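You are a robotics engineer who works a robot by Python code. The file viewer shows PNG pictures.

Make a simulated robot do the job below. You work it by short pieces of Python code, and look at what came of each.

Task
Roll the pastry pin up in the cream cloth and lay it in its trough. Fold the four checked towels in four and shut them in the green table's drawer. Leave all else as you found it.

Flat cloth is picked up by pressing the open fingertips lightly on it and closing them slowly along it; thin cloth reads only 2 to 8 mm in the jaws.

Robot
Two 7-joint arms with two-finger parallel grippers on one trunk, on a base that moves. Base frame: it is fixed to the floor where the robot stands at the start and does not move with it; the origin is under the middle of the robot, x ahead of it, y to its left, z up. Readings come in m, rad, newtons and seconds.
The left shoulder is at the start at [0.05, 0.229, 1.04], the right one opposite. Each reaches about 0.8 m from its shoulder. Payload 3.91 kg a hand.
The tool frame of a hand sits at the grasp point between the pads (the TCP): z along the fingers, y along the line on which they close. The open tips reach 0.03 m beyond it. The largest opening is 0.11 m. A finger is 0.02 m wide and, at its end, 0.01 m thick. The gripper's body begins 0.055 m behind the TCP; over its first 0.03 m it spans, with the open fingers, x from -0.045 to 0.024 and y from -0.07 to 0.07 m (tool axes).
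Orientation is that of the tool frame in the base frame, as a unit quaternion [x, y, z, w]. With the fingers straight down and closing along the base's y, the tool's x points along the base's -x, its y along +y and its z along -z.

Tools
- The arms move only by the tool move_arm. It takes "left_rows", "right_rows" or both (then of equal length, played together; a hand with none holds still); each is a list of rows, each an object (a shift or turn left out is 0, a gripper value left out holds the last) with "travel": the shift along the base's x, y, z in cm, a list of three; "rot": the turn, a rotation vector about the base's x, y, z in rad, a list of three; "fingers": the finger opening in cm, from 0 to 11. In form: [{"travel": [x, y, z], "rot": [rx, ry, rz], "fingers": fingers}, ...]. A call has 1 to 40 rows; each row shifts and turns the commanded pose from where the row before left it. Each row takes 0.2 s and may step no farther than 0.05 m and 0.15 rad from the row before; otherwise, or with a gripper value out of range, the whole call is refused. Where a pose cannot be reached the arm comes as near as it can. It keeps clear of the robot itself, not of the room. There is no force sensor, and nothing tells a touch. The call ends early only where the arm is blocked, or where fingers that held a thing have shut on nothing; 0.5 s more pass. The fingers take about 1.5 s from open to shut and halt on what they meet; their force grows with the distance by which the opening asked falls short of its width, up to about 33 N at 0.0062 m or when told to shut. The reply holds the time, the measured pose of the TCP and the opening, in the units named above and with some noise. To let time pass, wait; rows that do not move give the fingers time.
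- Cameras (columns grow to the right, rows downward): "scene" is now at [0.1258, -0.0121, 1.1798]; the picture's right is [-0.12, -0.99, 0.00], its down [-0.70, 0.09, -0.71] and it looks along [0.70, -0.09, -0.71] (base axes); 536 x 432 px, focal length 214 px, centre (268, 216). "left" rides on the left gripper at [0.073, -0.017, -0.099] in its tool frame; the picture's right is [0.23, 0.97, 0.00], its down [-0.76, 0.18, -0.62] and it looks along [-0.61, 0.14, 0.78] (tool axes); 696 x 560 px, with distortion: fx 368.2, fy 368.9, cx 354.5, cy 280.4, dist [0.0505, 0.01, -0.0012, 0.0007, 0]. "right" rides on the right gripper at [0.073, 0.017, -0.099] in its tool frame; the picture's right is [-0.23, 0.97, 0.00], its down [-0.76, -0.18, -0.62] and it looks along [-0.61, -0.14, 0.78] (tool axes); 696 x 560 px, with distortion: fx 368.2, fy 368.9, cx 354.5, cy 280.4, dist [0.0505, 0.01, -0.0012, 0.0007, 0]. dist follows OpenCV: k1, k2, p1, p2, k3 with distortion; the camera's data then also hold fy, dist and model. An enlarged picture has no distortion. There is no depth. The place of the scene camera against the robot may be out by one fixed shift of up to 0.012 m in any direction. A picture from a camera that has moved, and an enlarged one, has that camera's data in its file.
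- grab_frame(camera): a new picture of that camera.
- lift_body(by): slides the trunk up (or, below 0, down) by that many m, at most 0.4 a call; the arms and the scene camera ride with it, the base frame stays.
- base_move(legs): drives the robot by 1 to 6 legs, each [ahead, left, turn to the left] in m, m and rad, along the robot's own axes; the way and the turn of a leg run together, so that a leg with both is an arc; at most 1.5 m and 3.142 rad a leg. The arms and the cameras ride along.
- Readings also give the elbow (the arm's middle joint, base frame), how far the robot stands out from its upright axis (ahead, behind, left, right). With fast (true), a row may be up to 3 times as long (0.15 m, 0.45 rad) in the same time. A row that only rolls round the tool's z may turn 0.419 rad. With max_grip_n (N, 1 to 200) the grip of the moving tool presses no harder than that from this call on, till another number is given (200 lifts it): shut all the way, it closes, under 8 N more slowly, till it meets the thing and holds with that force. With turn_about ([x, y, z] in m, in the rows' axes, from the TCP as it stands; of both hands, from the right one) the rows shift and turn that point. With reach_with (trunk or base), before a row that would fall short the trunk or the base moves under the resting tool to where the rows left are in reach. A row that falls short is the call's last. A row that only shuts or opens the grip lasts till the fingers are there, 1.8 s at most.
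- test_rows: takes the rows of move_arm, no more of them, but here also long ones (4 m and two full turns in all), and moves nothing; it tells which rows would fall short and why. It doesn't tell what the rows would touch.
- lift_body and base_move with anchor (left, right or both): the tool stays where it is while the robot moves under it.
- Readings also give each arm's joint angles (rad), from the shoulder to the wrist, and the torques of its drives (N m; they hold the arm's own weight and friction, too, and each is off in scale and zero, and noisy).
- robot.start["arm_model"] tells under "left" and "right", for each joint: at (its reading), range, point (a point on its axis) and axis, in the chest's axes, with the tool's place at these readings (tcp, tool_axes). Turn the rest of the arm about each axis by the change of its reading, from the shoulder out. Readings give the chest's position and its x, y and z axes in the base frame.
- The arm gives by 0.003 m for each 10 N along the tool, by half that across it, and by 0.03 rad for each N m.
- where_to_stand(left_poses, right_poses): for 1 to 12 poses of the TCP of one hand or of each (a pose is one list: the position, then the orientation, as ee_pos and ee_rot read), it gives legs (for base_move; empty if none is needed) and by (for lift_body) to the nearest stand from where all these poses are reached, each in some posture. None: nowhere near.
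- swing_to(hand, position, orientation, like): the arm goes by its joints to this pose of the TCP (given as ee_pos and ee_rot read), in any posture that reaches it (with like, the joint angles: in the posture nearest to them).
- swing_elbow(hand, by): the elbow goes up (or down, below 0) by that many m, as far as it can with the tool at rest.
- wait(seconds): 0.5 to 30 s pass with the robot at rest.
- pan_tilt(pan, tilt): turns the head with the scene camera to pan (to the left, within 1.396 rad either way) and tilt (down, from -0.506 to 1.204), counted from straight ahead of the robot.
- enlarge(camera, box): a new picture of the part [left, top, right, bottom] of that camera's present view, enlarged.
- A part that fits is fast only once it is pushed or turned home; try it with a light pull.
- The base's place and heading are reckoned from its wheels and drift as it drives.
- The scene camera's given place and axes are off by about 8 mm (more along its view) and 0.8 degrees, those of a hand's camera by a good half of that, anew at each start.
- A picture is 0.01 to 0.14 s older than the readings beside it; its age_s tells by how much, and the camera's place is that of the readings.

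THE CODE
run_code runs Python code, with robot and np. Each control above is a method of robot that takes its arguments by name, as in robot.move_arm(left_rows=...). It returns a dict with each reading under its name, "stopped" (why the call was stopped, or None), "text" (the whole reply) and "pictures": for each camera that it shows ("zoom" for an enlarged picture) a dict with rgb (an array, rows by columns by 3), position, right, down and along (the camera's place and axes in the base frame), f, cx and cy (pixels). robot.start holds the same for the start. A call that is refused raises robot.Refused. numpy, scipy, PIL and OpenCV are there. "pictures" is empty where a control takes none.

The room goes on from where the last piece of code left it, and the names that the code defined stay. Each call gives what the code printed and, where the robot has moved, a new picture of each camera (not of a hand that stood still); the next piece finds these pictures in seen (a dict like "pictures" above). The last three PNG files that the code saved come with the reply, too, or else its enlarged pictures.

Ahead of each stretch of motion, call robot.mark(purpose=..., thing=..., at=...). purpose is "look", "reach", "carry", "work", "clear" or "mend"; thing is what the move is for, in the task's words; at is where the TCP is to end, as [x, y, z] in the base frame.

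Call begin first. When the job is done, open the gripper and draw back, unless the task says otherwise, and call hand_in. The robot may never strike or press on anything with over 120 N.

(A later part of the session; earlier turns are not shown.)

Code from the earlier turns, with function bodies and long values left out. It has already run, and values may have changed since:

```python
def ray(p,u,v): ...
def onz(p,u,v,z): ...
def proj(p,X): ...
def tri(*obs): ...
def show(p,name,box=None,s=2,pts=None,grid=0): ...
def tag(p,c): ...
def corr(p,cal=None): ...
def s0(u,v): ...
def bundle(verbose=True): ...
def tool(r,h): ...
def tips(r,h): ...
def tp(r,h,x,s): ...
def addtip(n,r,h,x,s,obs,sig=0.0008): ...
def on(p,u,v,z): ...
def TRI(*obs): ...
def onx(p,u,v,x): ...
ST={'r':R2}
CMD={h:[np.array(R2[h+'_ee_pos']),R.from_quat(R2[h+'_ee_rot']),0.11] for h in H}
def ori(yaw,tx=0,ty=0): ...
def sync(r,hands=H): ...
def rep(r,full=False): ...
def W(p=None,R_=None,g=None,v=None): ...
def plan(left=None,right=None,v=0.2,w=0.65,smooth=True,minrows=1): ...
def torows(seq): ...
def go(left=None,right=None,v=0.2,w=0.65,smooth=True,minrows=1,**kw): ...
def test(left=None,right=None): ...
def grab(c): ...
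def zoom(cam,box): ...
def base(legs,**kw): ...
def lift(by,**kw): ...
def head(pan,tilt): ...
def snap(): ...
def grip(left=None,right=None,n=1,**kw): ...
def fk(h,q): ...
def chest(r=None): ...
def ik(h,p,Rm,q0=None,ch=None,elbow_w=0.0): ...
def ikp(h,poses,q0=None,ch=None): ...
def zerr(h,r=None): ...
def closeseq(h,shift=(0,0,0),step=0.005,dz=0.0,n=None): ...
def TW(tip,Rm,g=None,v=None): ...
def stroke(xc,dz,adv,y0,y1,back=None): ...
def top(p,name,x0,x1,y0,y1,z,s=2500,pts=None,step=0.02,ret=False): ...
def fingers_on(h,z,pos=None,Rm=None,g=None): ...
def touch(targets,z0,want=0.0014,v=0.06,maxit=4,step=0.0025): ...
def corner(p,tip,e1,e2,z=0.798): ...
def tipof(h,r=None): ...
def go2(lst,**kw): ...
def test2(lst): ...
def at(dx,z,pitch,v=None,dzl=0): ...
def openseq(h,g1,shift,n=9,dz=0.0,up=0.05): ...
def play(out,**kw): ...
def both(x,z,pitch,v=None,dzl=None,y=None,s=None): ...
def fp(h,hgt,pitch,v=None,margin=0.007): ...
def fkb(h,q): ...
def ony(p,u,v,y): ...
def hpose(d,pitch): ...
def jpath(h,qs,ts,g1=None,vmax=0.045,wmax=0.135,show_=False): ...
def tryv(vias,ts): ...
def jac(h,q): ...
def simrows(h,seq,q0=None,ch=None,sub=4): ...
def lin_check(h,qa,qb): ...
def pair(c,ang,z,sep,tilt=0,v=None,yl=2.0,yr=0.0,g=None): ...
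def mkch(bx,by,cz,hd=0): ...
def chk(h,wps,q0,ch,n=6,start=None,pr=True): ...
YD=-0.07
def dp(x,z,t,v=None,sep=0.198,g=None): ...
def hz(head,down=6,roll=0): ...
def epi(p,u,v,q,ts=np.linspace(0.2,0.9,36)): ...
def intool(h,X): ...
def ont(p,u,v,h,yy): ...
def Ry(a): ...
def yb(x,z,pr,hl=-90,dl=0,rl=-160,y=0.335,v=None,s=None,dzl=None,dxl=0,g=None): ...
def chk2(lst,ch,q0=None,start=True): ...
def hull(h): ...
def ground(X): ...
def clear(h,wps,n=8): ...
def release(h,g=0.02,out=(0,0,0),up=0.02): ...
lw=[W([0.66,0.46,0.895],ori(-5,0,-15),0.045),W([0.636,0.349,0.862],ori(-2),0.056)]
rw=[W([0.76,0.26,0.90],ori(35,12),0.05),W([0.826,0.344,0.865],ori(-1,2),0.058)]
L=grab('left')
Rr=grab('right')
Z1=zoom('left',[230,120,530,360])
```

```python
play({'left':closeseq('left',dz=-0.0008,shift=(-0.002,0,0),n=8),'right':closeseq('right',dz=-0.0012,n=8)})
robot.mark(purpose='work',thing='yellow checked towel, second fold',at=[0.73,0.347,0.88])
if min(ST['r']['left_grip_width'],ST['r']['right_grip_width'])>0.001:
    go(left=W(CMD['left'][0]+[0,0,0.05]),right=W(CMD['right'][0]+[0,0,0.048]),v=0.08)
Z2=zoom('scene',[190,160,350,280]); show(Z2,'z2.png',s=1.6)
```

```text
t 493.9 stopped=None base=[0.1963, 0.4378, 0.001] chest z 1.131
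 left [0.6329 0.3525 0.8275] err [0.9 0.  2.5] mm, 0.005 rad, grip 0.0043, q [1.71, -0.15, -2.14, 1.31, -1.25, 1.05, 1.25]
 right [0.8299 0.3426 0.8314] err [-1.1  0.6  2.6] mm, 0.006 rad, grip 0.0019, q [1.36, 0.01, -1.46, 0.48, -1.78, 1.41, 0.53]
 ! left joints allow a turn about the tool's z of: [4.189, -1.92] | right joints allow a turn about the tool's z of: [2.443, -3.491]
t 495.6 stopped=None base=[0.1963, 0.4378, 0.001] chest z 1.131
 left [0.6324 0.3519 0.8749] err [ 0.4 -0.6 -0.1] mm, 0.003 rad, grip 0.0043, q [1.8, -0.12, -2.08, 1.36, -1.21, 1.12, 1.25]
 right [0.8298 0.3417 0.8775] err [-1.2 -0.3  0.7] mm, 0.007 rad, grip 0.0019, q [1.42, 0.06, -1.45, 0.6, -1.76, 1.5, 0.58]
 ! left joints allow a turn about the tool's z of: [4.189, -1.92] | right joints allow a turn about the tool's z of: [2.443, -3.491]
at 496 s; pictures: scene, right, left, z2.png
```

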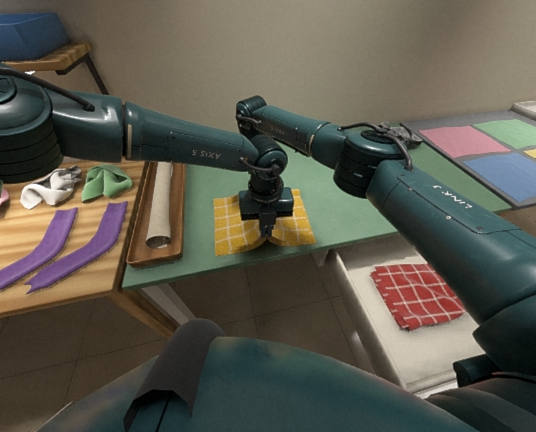

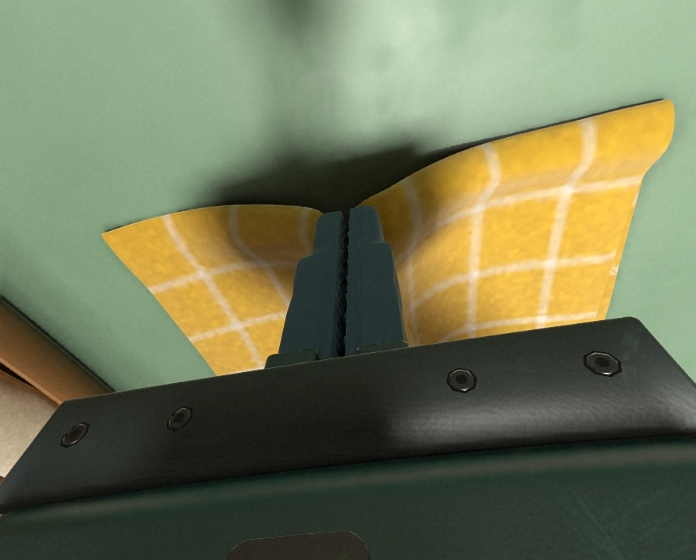

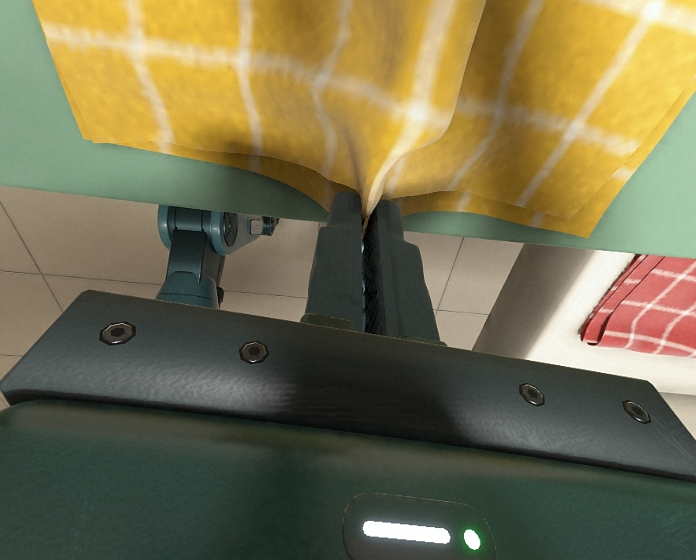

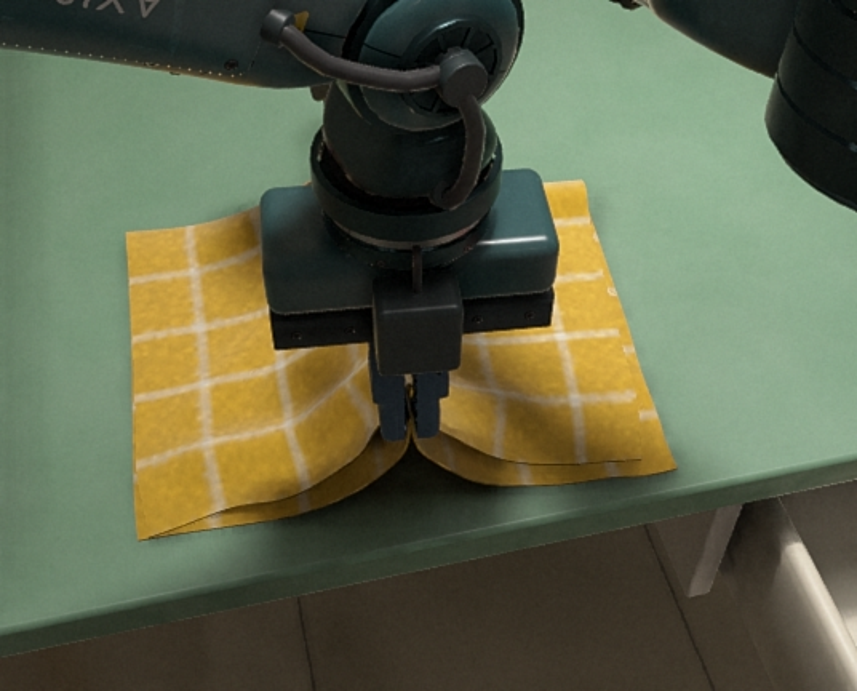

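```python
lst=[pair((0.731,0.347),-3,0.92,0.199,yl=-1.5,v=0.1),pair((0.725,0.345),-3,0.99,0.200,yl=-1,v=0.1)]+[pair((0.725-0.022*f,0.345-0.032*f),-3-86*f,1.0,0.200,yl=0) for f in (0.25,0.5,0.75,1)]
test2(lst); chk2(lst,chest())
go2(lst,w=0.6)
Z2=zoom('scene',[190,130,370,290]); show(Z2,'z2.png',s=1.6)
```

```text
every row is in reach
  left [0.632 0.352 0.95 ] [ 1.93 -0.07 -1.98  1.39 -1.12  1.24  1.23] [np.float64(0.0), np.float64(0.0), array([0.541, 0.624, 1.23 ])]
  left [0.625 0.35  1.02 ] [ 2.04 -0.05 -1.89  1.38 -1.04  1.36  1.22] [np.float64(0.0), np.float64(0.0), array([0.528, 0.63 , 1.264])]
  left [0.629 0.378 1.03 ] [ 2.03  0.04 -1.85  1.45 -1.08  1.4   0.87] [np.float64(0.0), np.float64(0.0), array([0.53 , 0.659, 1.263])]
  left [0.645 0.401 1.03 ] [ 1.99  0.11 -1.82  1.45 -1.13  1.44  0.45] [np.float64(0.0), np.float64(0.0), array([0.535, 0.679, 1.252])]
  left [0.67  0.413 1.03 ] [ 1.94  0.12 -1.79  1.37 -1.18  1.48  0.  ] [np.float64(0.0), np.float64(0.0), array([0.54 , 0.684, 1.238])]
  left [0.701 0.413 1.03 ] [ 1.89  0.08 -1.77  1.21 -1.22  1.53 -0.47] [np.float64(0.0), np.float64(0.0), array([0.545, 0.67 , 1.225])]
  right [0.83  0.342 0.95 ] [ 1.54  0.06 -1.41  0.59 -1.72  1.63  0.58] [np.float64(0.0), np.float64(0.0), array([0.561, 0.209, 1.125])]
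  right [0.825 0.34  1.02 ] [ 1.65  0.06 -1.38  0.6  -1.69  1.75  0.58] [np.float64(0.0), np.float64(0.0), array([0.56 , 0.207, 1.16 ])]
  right [0.81  0.296 1.03 ] [ 1.64  0.25 -1.36  0.83 -1.67  1.79  1.01] [np.float64(0.0), np.float64(0.0), array([0.555, 0.15 , 1.157])]
  right [0.783 0.257 1.03 ] [ 1.61  0.43 -1.33  1.09 -1.66  1.82  1.46] [np.float64(0.0), np.float64(0.0), array([0.54 , 0.095, 1.148])]
  right [0.747 0.229 1.03 ] [ 1.59  0.59 -1.3   1.33 -1.63  1.84  1.91] [np.float64(0.0), np.float64(0.0), array([0.519, 0.05 , 1.14 ])]
  right [0.705 0.213 1.03 ] [ 1.56  0.73 -1.27  1.55 -1.58  1.86  2.38] [np.float64(0.0), np.float64(0.0), array([0.495, 0.015, 1.135])]
t 500.5 stopped=None base=[0.1963, 0.4378, 0.001] chest z 1.131
 left [0.7014 0.4122 1.0304] err [ 0.1 -0.8  0.4] mm, 0.006 rad, grip 0.0038, q [1.88, 0.07, -1.75, 1.2, -1.23, 1.54, -0.46]
 right [0.7034 0.2131 1.0302] err [-1.3  0.1  0.2] mm, 0.002 rad, grip 0.0019, q [1.63, 0.74, -1.38, 1.56, -1.53, 1.81, 2.38]
 ! left joints allow a turn about the tool's z of: [2.443, -3.84] | right joints allow a turn about the tool's z of: [0.524, -5.236]
at 501 s; pictures: scene, right, left, z2.png
```

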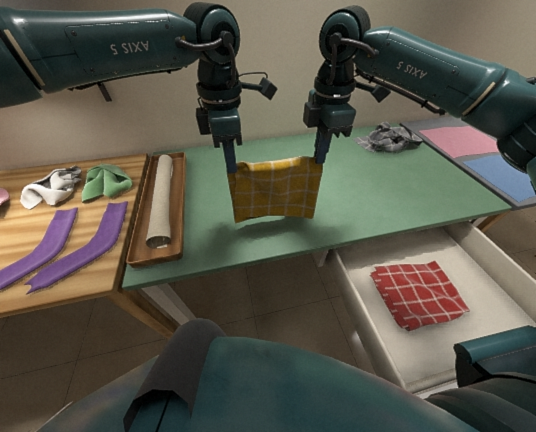

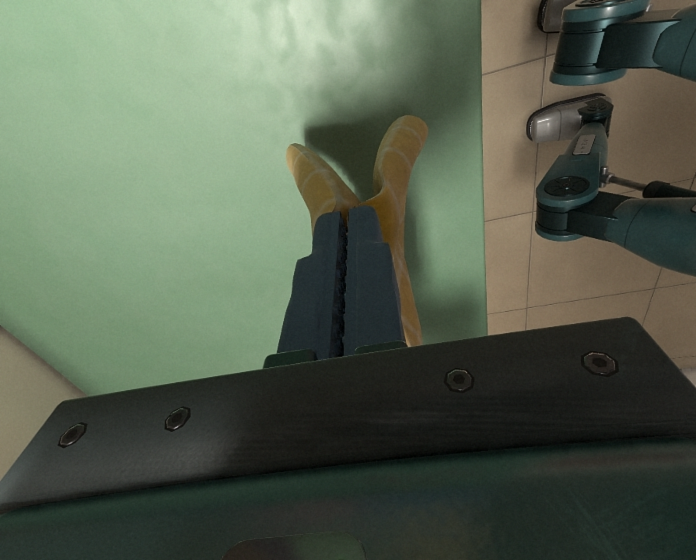

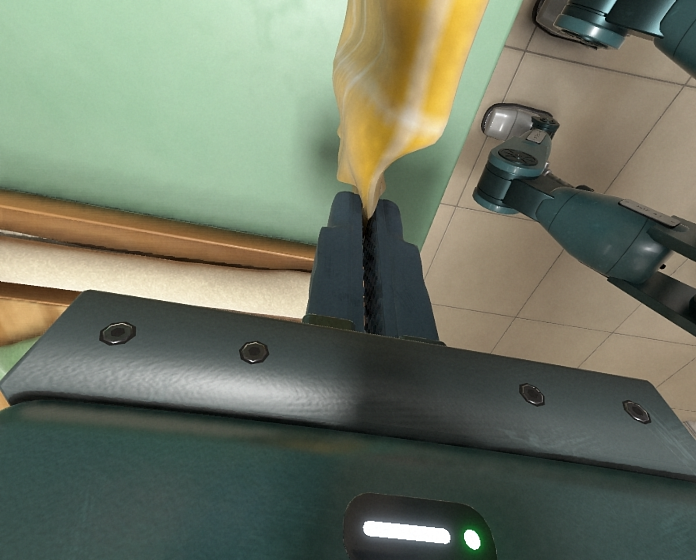

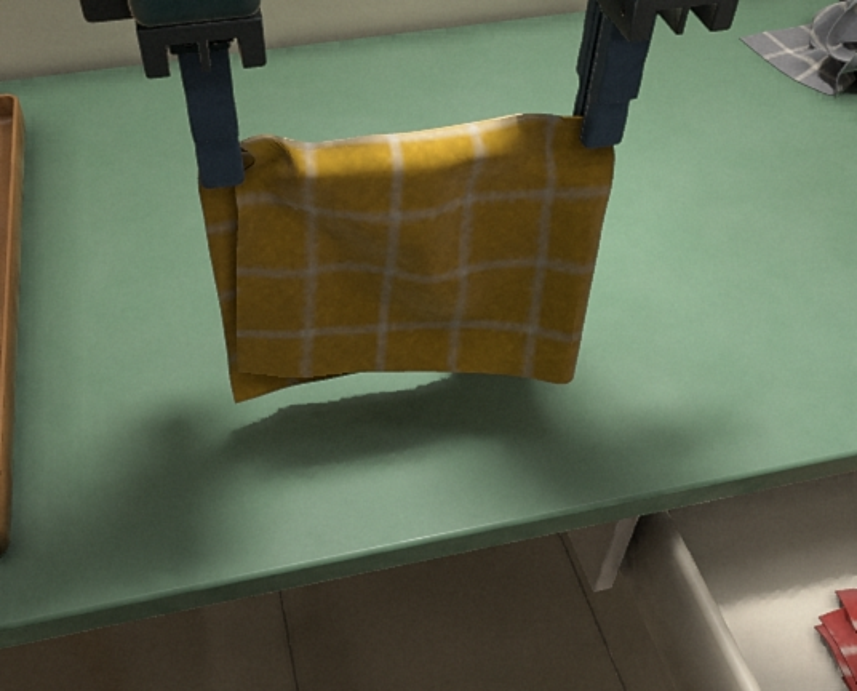

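```python
robot.mark(purpose='carry',thing='yellow checked towel to the drawer',at=[0.54,-0.07,1.03])
Zg1=zoom('scene',[345,105,435,175])
base([[-0.166,-0.04,0],[0,-0.343,0]])
L=grab('left'); Rr=grab('right')
print(tipof('left'),tipof('right'))
top(Rr,'a.png',0.28,0.64,-0.30,0.14,0.655,s=2000); top(L,'b.png',0.28,0.64,-0.30,0.14,0.655,s=2000)
```

```text
t 505.6 stopped=None base=[0.0374, 0.0478, 0.009] chest z 1.131
 left [0.5405 0.0324 1.0308] err [0. 0. 0.] mm, 0.000 rad, grip 0.0038, q [1.88, 0.08, -1.75, 1.21, -1.23, 1.54, -0.46]
 right [ 0.5443 -0.1673  1.03  ] err [0. 0. 0.] mm, 0.000 rad, grip 0.0019, q [1.63, 0.74, -1.38, 1.56, -1.53, 1.81, 2.38]
[0.54062687 0.03244369 1.0008003 ] [ 0.54425811 -0.16734297  1.00000006]
at 507 s; pictures: scene, right, left, a.png, b.png
```

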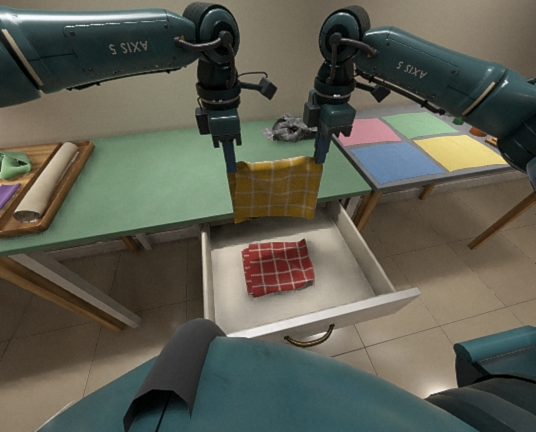

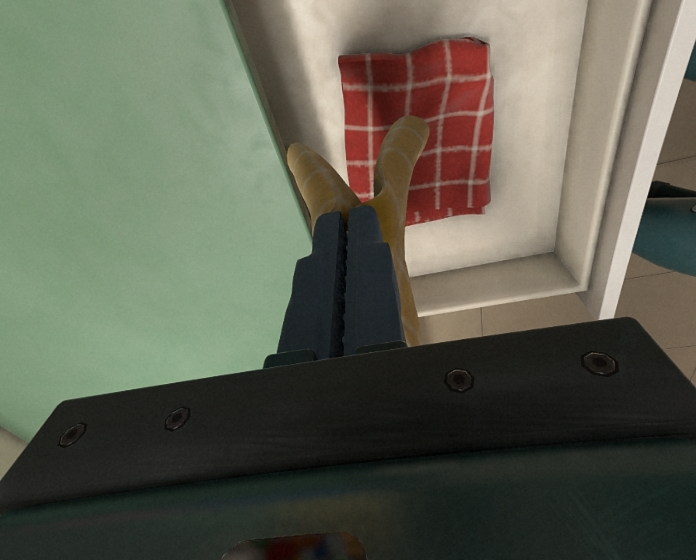

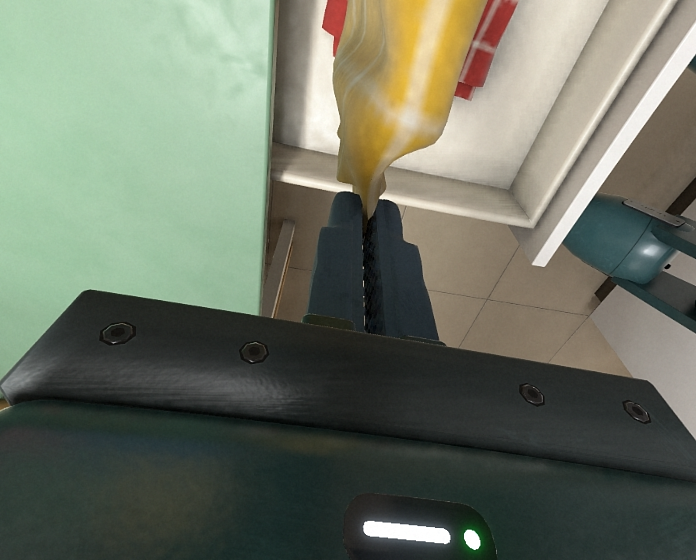

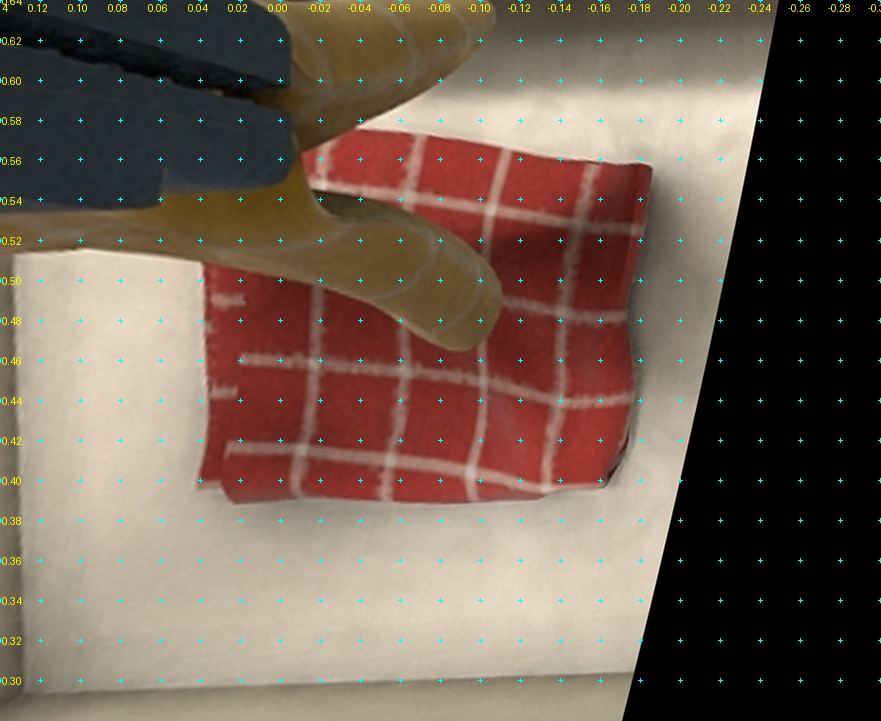

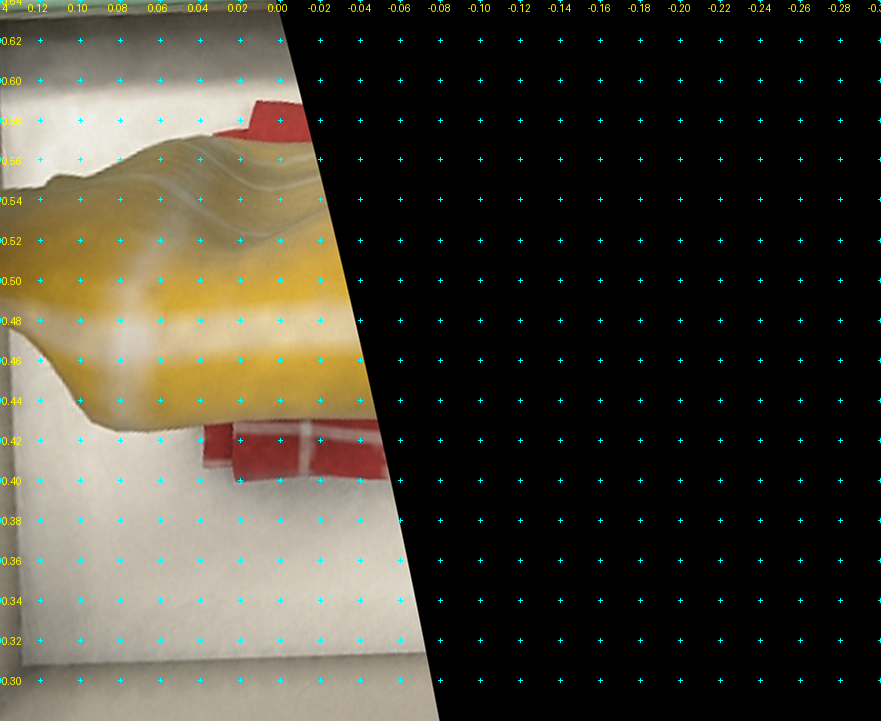

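```python
robot.mark(purpose='carry',thing='yellow checked towel into the drawer',at=[0.403,-0.07,0.70])
def dp(x,z,t,v=None,sep=0.200,g=None): return pair((x,YD),-88.8,z,sep,tilt=t,v=v,yl=0.5,yr=0.0,g=g)
lst=[dp(0.55,0.91,8,v=0.15),dp(0.585,0.83,14,v=0.12),dp(0.55,0.797,17,v=0.1),dp(0.51,0.77,19,v=0.1)]
go2(lst)
Za=zoom('right',[200,70,490,350]); show(Za,'a.png',s=1.3)
Z2=zoom('scene',[200,180,380,330]); show(Z2,'z2.png',s=1.6)
```

```text
t 510.4 stopped=None base=[0.0374, 0.0481, 0.009] chest z 1.132
 left [0.4982 0.03   0.7987] err [0.1 0.  0.3] mm, 0.003 rad, grip 0.0038, q [1.61, 0.05, -2.12, 1.58, -1.92, 1.03, 0.16]
 right [ 0.5029 -0.1694  0.7992] err [0.6 0.6 0.8] mm, 0.005 rad, grip 0.0019, q [1.17, 0.93, -1.58, 1.92, -2.22, 1.2, 2.68]
 ! left joints allow a turn about the tool's z of: [3.142, -3.491] | right joints allow a turn about the tool's z of: [0.349, -6.109]
at 511 s; pictures: scene, right, left, a.png, z2.png
```

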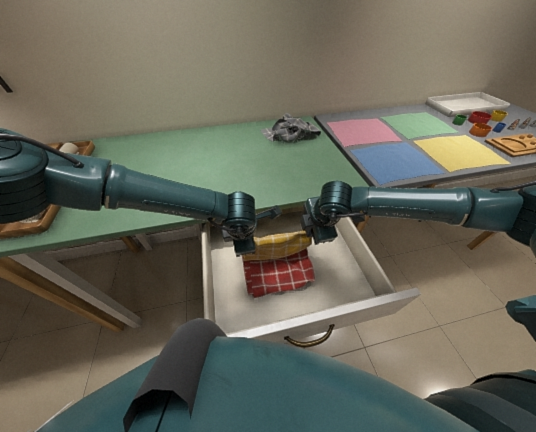

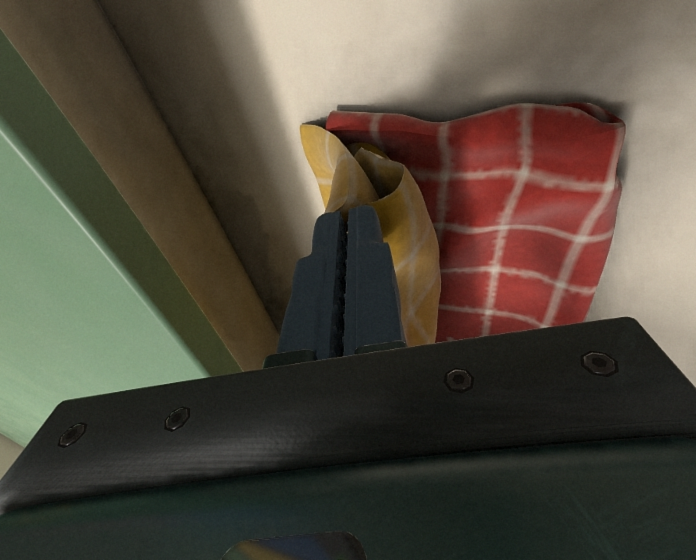

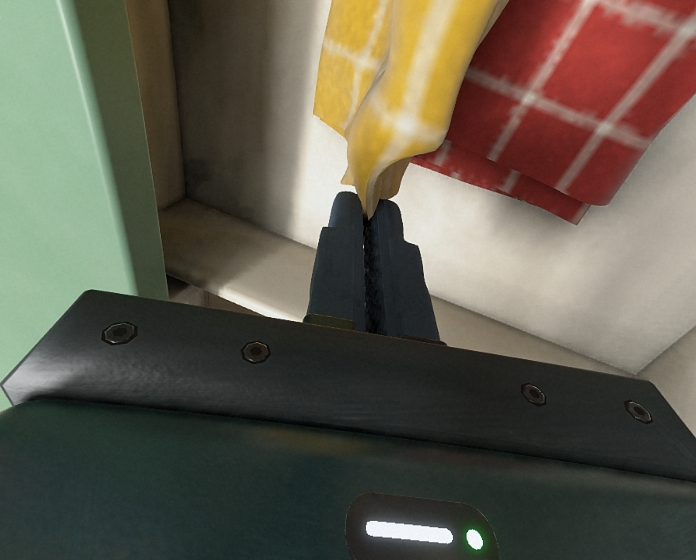

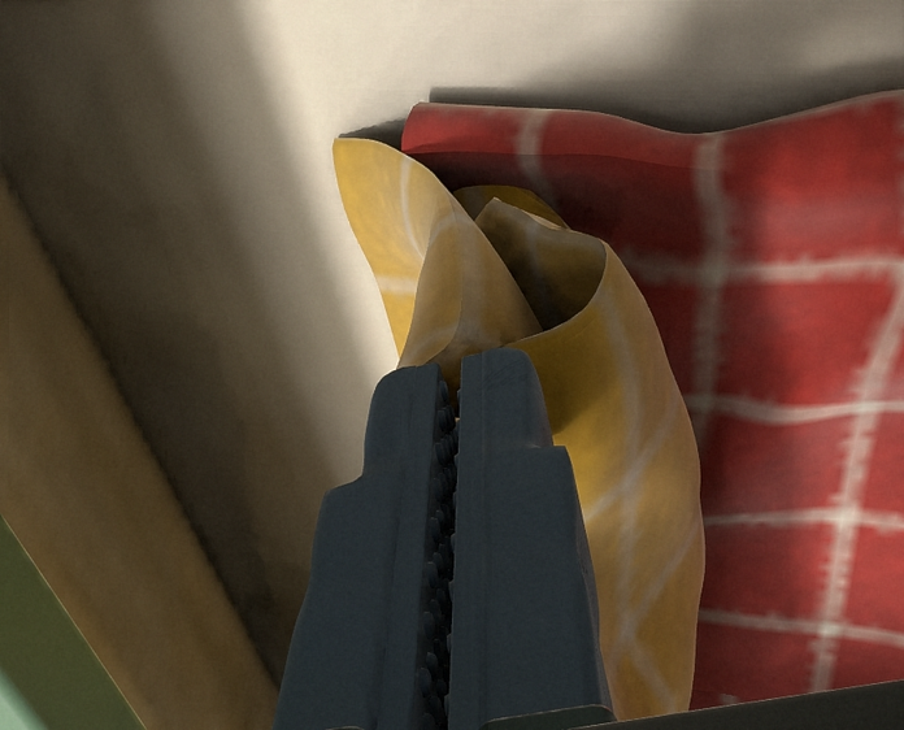

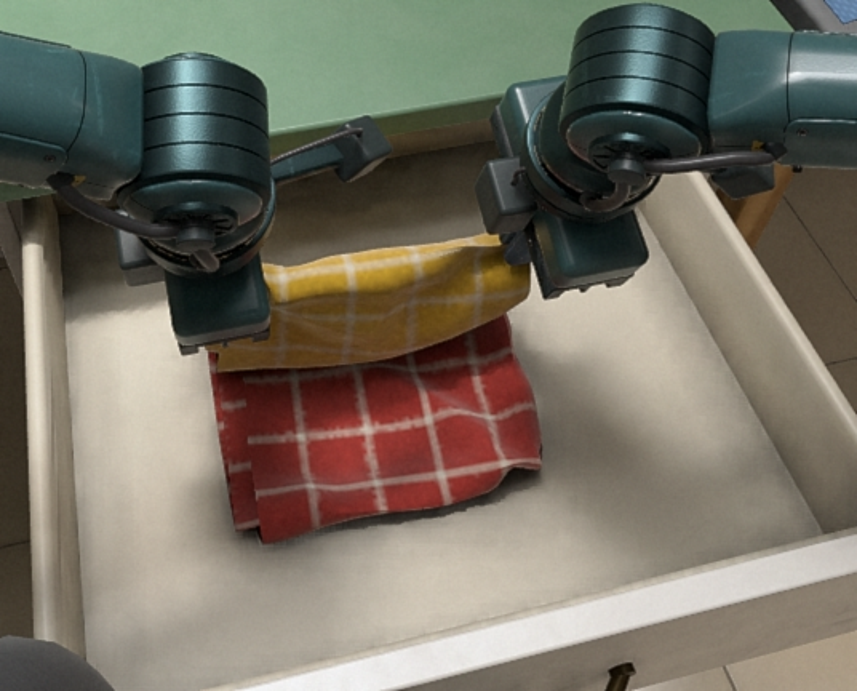

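```python
go2([dp(0.45,0.75,19,v=0.1),dp(0.418,0.712,19,v=0.08),dp(0.406,0.679,19,v=0.06)])
Za=zoom('right',[50,20,490,380]); show(Za,'a.png',s=1.3)
Z2=zoom('scene',[200,200,380,350]); show(Z2,'z2.png',s=1.6)
```

```text
t 513.3 stopped=None base=[0.0374, 0.0481, 0.009] chest z 1.131
 left [0.3943 0.0302 0.7074] err [0.2 0.2 0. ] mm, 0.004 rad, grip 0.0038, q [1.42, -0.03, -2.27, 1.72, -2.23, 1.06, 0.55]
 right [ 0.3991 -0.1695  0.7078] err [0.8 0.5 0.4] mm, 0.004 rad, grip 0.0019, q [0.83, 1.0, -1.62, 2.07, -2.63, 1.12, 2.92]
 ! left joints allow a turn about the tool's z of: [3.84, -3.142] | right joints allow a turn about the tool's z of: [0.873, -6.283]
at 513 s; pictures: scene, right, left, a.png, z2.png
```

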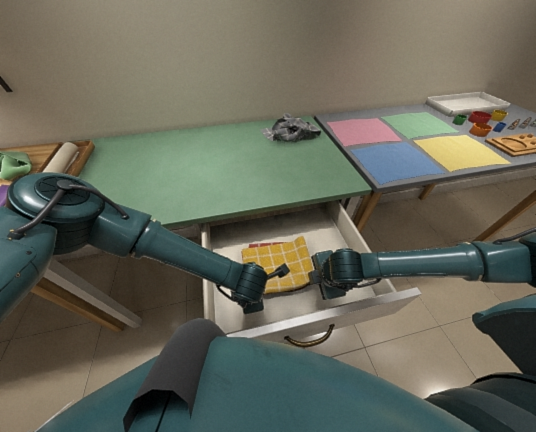

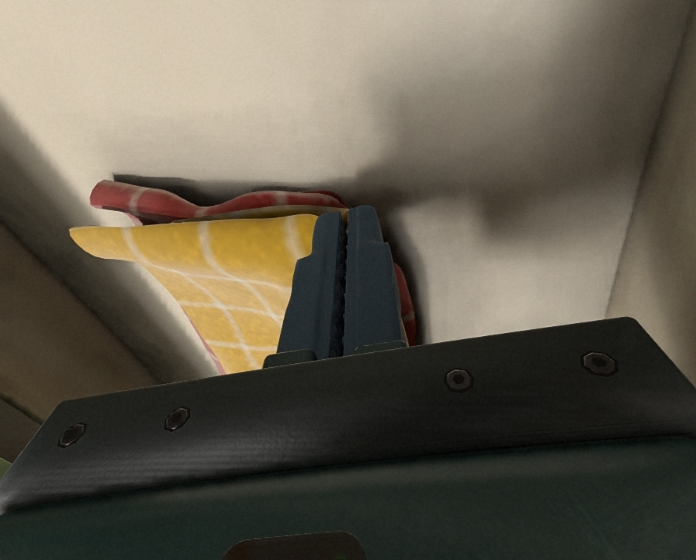

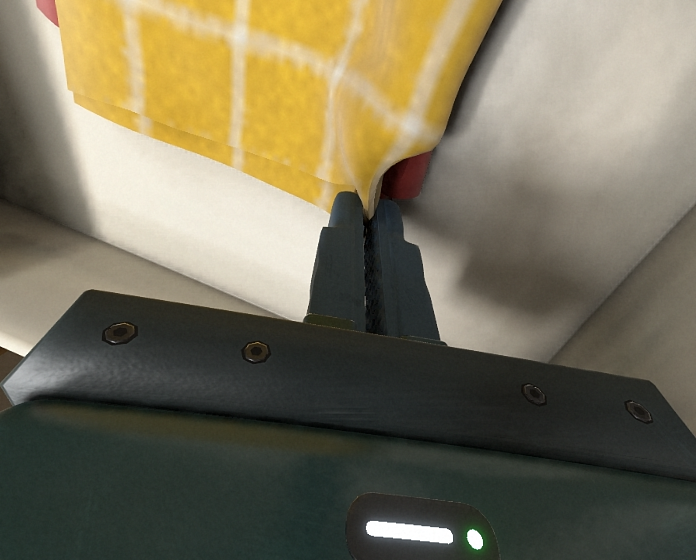

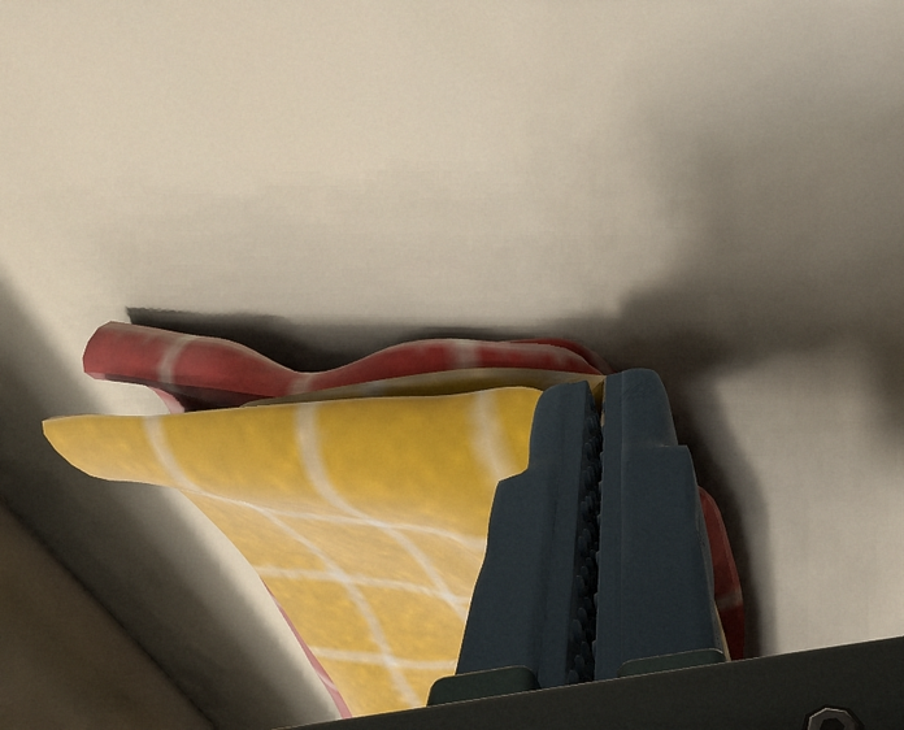

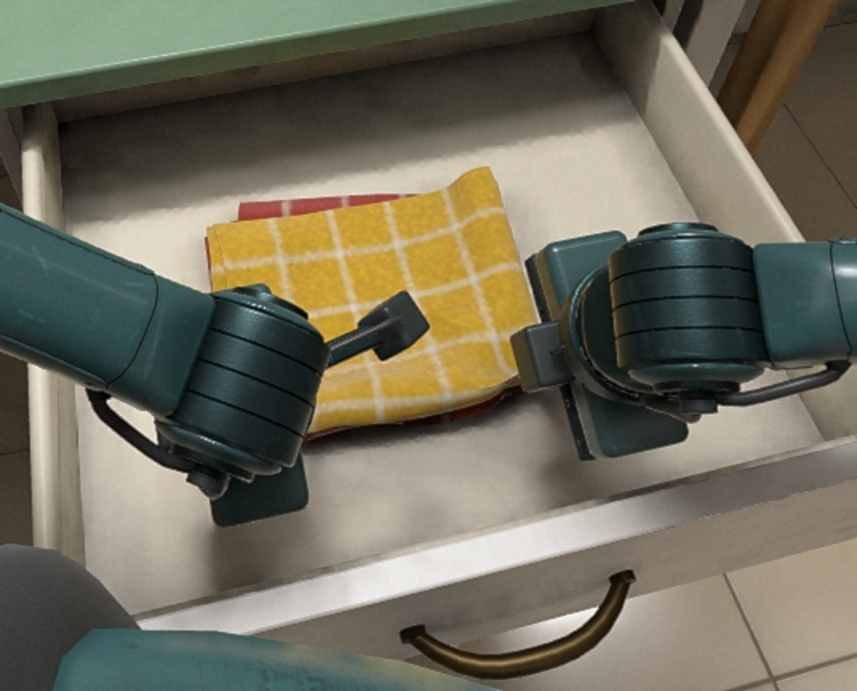

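```python
robot.mark(purpose='clear',thing='yellow checked towel',at=[0.42,-0.07,0.79])
go2([dp(0.405,0.681,19,g=0.028,v=0.05)],minrows=4)
go2([dp(0.402,0.715,18,g=0.03,v=0.06),dp(0.43,0.765,13,g=0.035,v=0.12)])
Za=zoom('right',[130,20,490,340]); show(Za,'a.png',s=1.3,grid=50)
Z2=zoom('scene',[220,210,340,310]); show(Z2,'z2.png',s=1.6,grid=50)
```

```text
t 530.2 stopped=None base=[0.0374, 0.0481, 0.009] chest z 1.131
 left [0.3942 0.0307 0.7094] err [1.1 0.7 0. ] mm, 0.005 rad, grip 0.0265, q [1.43, -0.03, -2.26, 1.73, -2.23, 1.07, 0.55]
 right [ 0.3981 -0.1699  0.7097] err [0.8 0.1 0.3] mm, 0.004 rad, grip 0.0292, q [0.83, 1.0, -1.62, 2.08, -2.63, 1.12, 2.92]
 ! left joints allow a turn about the tool's z of: [3.84, -3.142] | right joints allow a turn about the tool's z of: [0.873, -6.283]
t 532.4 stopped=None base=[0.0374, 0.0481, 0.009] chest z 1.132
 left [0.4215 0.0302 0.7945] err [0.3 0.2 0.3] mm, 0.003 rad, grip 0.0354, q [1.61, 0.06, -2.11, 1.78, -1.9, 1.08, 0.31]
 right [ 0.4256 -0.1695  0.7955] err [0.3 0.5 1.3] mm, 0.006 rad, grip 0.0351, q [1.04, 1.03, -1.51, 2.14, -2.23, 1.3, 2.75]
 ! left joints allow a turn about the tool's z of: [3.316, -3.491] | right joints allow a turn about the tool's z of: [0.349, -6.109]
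at 532 s; pictures: scene, right, left, a.png, z2.png
```

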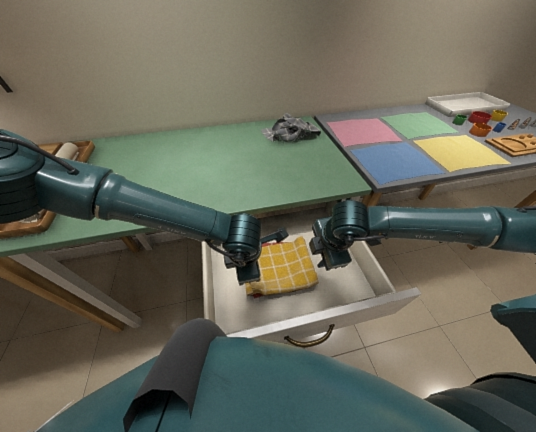

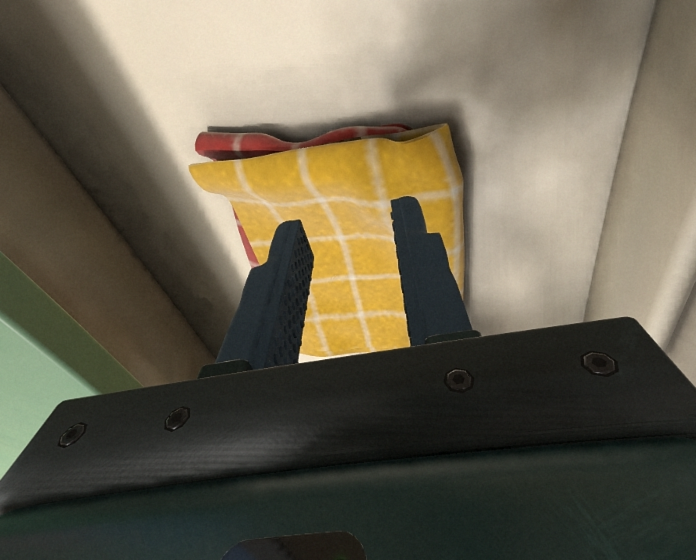

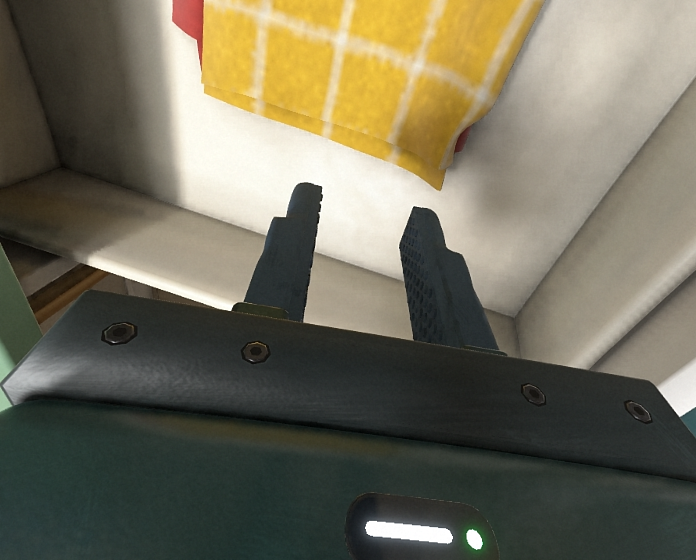

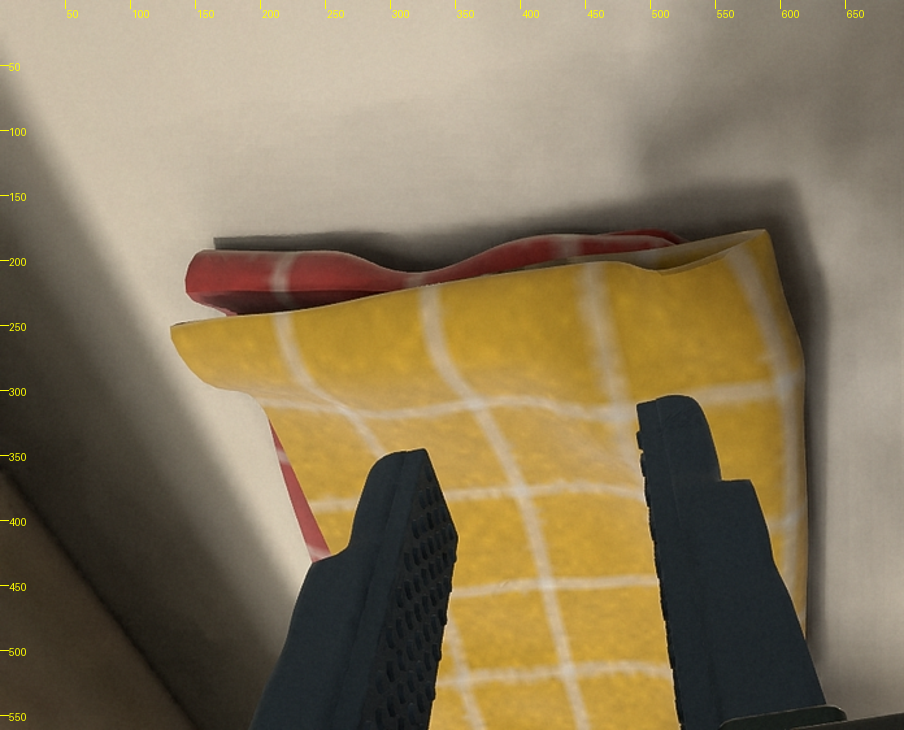

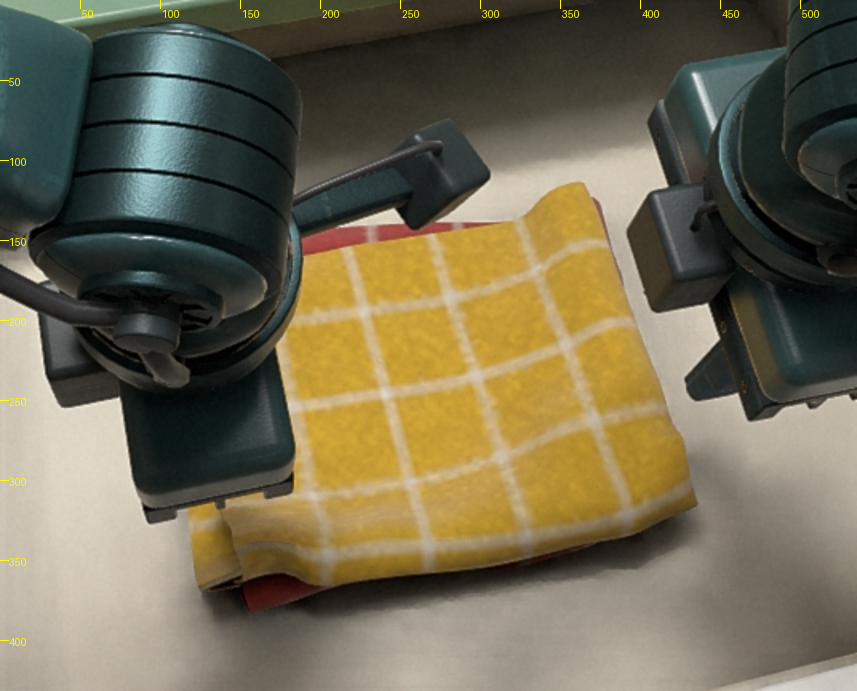

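```python
print('yellow corner',TRI((Za,132,250),(Z2,365,184)))
print('yellow spine corner',TRI((Za,589,177),(Z2,435,315)))
print('red corner',TRI((Za,150,195),(Z2,374,200)))
Rr=grab('right'); L=grab('left')
Zg2=zoom('scene',[250,95,340,165]); show(Zg2,'a.png',s=1.8,grid=50); show(Zg1,'b.png',s=1.8,grid=50)
Zq=zoom('scene',[190,190,350,250]); show(Zq,'c.png',s=1.8,grid=50)
```

```text
yellow corner (array([ 0.53  , -0.1695,  0.6778]), [0.03, 0.03])
yellow spine corner (array([ 0.3972, -0.1748,  0.6631]), [0.0019, 0.0019])
red corner (array([ 0.532 , -0.1801,  0.6507]), [0.0315, 0.0315])
at 532 s; pictures: a.png, b.png, c.png
```

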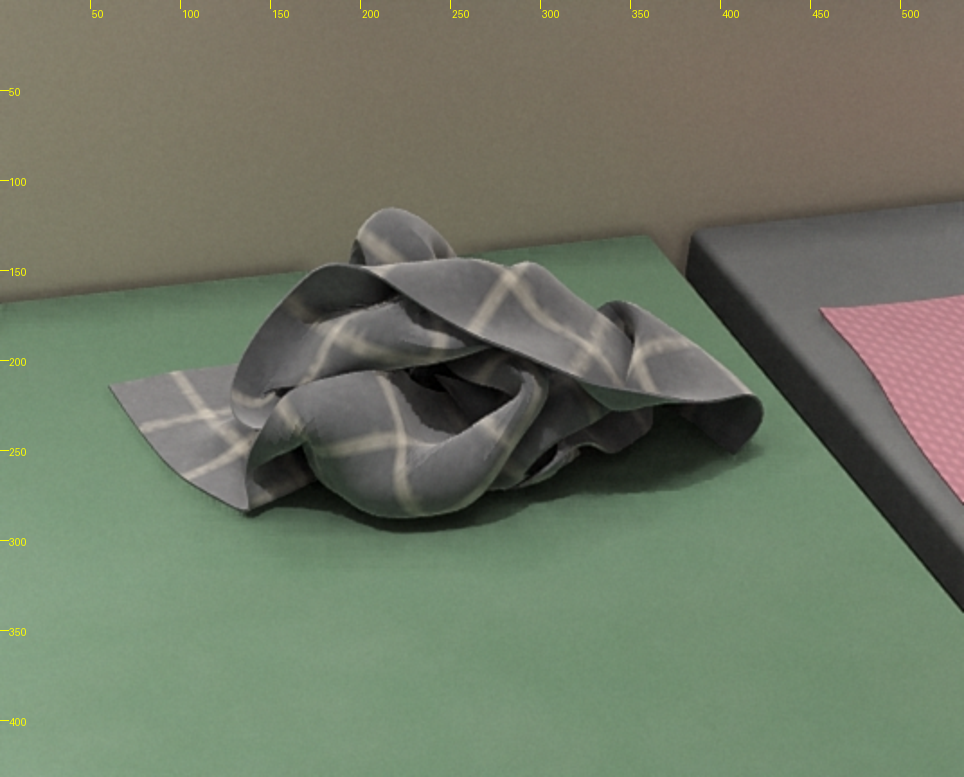

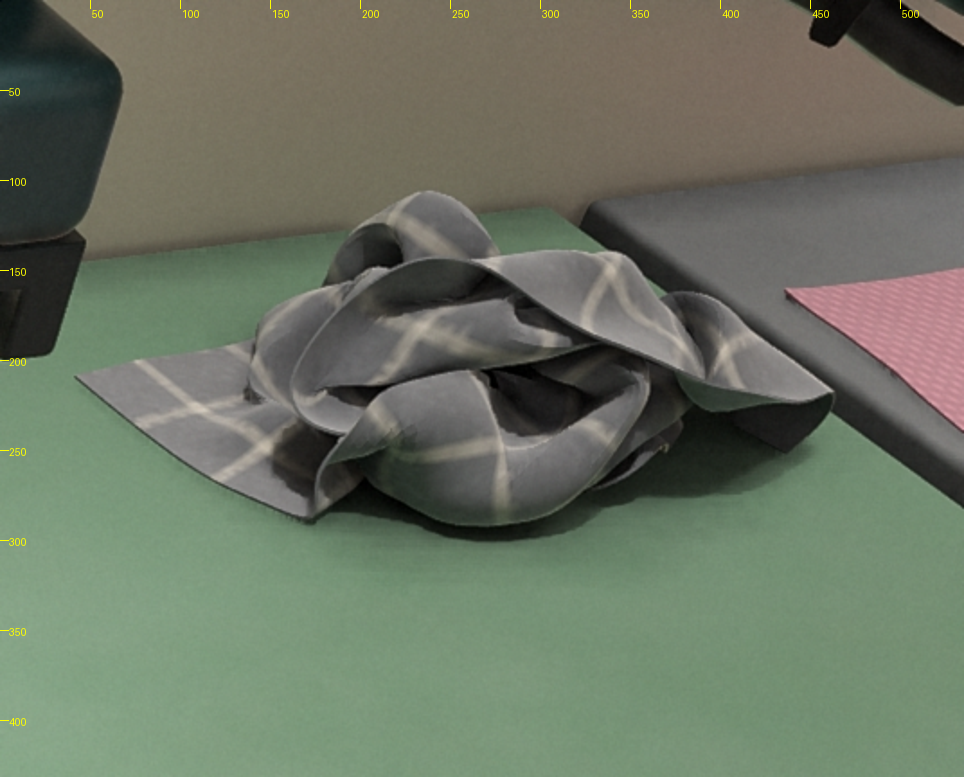

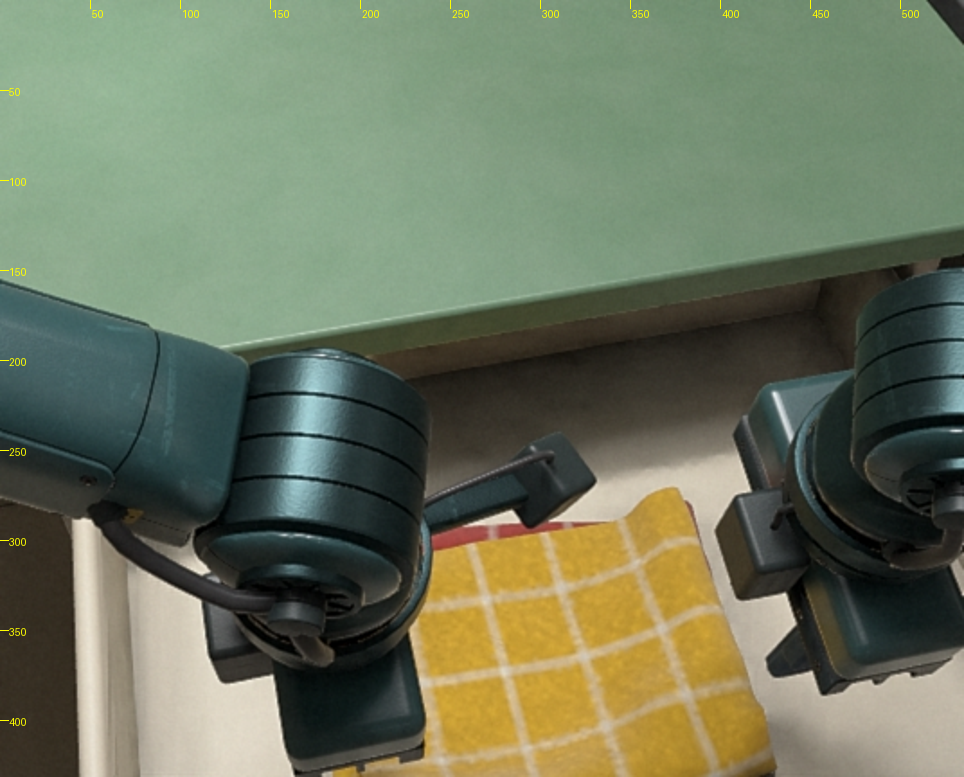

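```python
print('yellow corner',TRI((Za,132,250),(Z2,365,115)),'red corner',TRI((Za,150,195),(Z2,374,125)))
print(TRI((Zg2,60,214),(Zg1,42,209)))
tg,dg=corner(Zg2,(60,214),(128,203),(104,265)); corner(Zg1,(42,209),(138,189),(118,267))
for n,a,b in (('front fold',(137,284),(172,287)),('top edge stripe',(268,187),(325,188)),('right corner',(408,251),(436,251)),('stripe on loop',(214,207),(265,206)),('right edge',(422,221),(463,218))):
    print(n,TRI((Zg2,*a),(Zg1,*b)))
```

```text
yellow corner (array([ 0.5629, -0.1742,  0.6778]), [0.0032, 0.0032]) red corner (array([ 0.5669, -0.1862,  0.6521]), [0.0013, 0.0013])
(array([ 1.091 , -0.1165,  0.805 ]), [0.0001, 0.0001])
tip [ 1.1051 -0.1187  0.798 ] diag -125 angle 85
tip [ 1.1024 -0.1242  0.798 ] diag -125 angle 88
front fold (array([ 0.9746, -0.153 ,  0.8071]), [0.0002, 0.0002])
top edge stripe (array([ 0.9882, -0.2481,  0.8616]), [0.0008, 0.0008])
right corner (array([ 0.9842, -0.3596,  0.8056]), [0.0005, 0.0005])
stripe on loop (array([ 0.9899, -0.2106,  0.8509]), [0.0002, 0.0002])
right edge (array([ 0.9839, -0.3659,  0.829 ]), [0.0002, 0.0002])
at 532 s; pictures: none, as the robot has not moved
```

```python
def tp(head,pitch,roll=0): return hz(head,90-pitch,roll)
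lw=[TW([0.45,0.05,0.87],ori(-89,8,-15),0.04),TW([0.49,0.09,0.96],ori(-90,4,-52),0.04),TW([0.51,0.12,1.0],hz(-88,8),0.04)]
rw=[TW([0.46,-0.18,0.86],ori(-80,16),0.04),TW([0.52,-0.26,0.92],tp(-50,28),0.045),TW([0.54,-0.33,0.95],tp(-38,38),0.045)]
q=chk2(list(zip(lw,rw)),chest())
test(left=lw,right=rw)
ch=mkch(0.37,0.42,1.131)
for hd,pt in ((-38,42),(-45,45),(-45,52)):
    chk('right',[TW([0.873,0.042,0.95],tp(-38,38)),TW([0.95,-0.12,0.86],tp(hd,pt)),TW([0.99,-0.168,0.812],tp(hd,pt))],q['right'],ch)
```

```text
left [0.446 0.058 0.899] [ 1.75  0.4  -1.94  1.93 -1.65  0.97 -0.01] [np.float64(0.0), np.float64(0.0), array([0.375, 0.388, 1.178])]
  left [0.488 0.114 0.978] [ 1.49  0.86 -1.58  1.88 -1.08  0.75 -0.83] [np.float64(0.0), np.float64(0.0), array([0.301, 0.506, 1.113])]
  left [0.509 0.15  1.004] [ 1.05  0.92 -1.19  1.7  -0.49  0.83 -1.45] [np.float64(0.0), np.float64(0.0), array([0.263, 0.52 , 1.038])]
  right [ 0.452 -0.18   0.889] [ 1.24  1.08 -1.41  2.19 -2.03  1.43  2.52] [np.float64(0.0), np.float64(0.0), array([ 0.248, -0.44 ,  1.081])]
  right [ 0.511 -0.249  0.946] [ 1.46  1.   -1.5   2.   -2.1   1.72  1.84] [np.float64(0.0), np.float64(0.0), array([ 0.277, -0.424,  1.113])]
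  right [ 0.525 -0.319  0.974] [ 1.5   1.22 -1.52  2.06 -2.26  1.54  1.52] [np.float64(0.0), np.float64(0.0), array([ 0.22 , -0.459,  1.124])]
every row is in reach
  right [0.858 0.053 0.974] [ 1.5   1.18 -1.52  2.04 -2.26  1.54  1.53] [np.float64(0.0), np.float64(0.0), array([ 0.555, -0.089,  1.123])]
  right [ 0.934 -0.108  0.882] [ 1.34  1.19 -1.6   1.46 -2.35  0.97  1.25] [np.float64(0.0), np.float64(0.0), array([ 0.55, -0.09,  1.1 ])]
  right [ 0.974 -0.156  0.834] [ 1.26  1.02 -1.61  1.04 -2.23  0.74  1.08] [np.float64(0.0), np.float64(0.0), array([ 0.591, -0.062,  1.076])]
  right [0.858 0.053 0.974] [ 1.5   1.18 -1.52  2.04 -2.26  1.54  1.53] [np.float64(0.0), np.float64(0.0), array([ 0.555, -0.089,  1.123])]
  right [ 0.935 -0.105  0.881] [ 1.33  1.15 -1.61  1.47 -2.46  1.06  1.44] [np.float64(0.0), np.float64(0.0), array([ 0.56 , -0.084,  1.096])]
  right [ 0.975 -0.153  0.833] [ 1.26  0.99 -1.62  1.05 -2.38  0.82  1.31] [np.float64(0.0), np.float64(0.0), array([ 0.598, -0.057,  1.072])]
  right [0.858 0.053 0.974] [ 1.5   1.18 -1.52  2.04 -2.26  1.54  1.53] [np.float64(0.0), np.float64(0.0), array([ 0.555, -0.089,  1.123])]
  right [ 0.933 -0.103  0.878] [ 1.3   1.16 -1.64  1.52 -2.65  1.06  1.59] [np.float64(0.0), np.float64(0.0), array([ 0.556, -0.085,  1.092])]
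  right [ 0.973 -0.151  0.83 ] [ 1.23  1.   -1.65  1.12 -2.61  0.81  1.53] [np.float64(0.0), np.float64(0.0), array([ 0.592, -0.06 ,  1.068])]
at 532 s; pictures: scene
```

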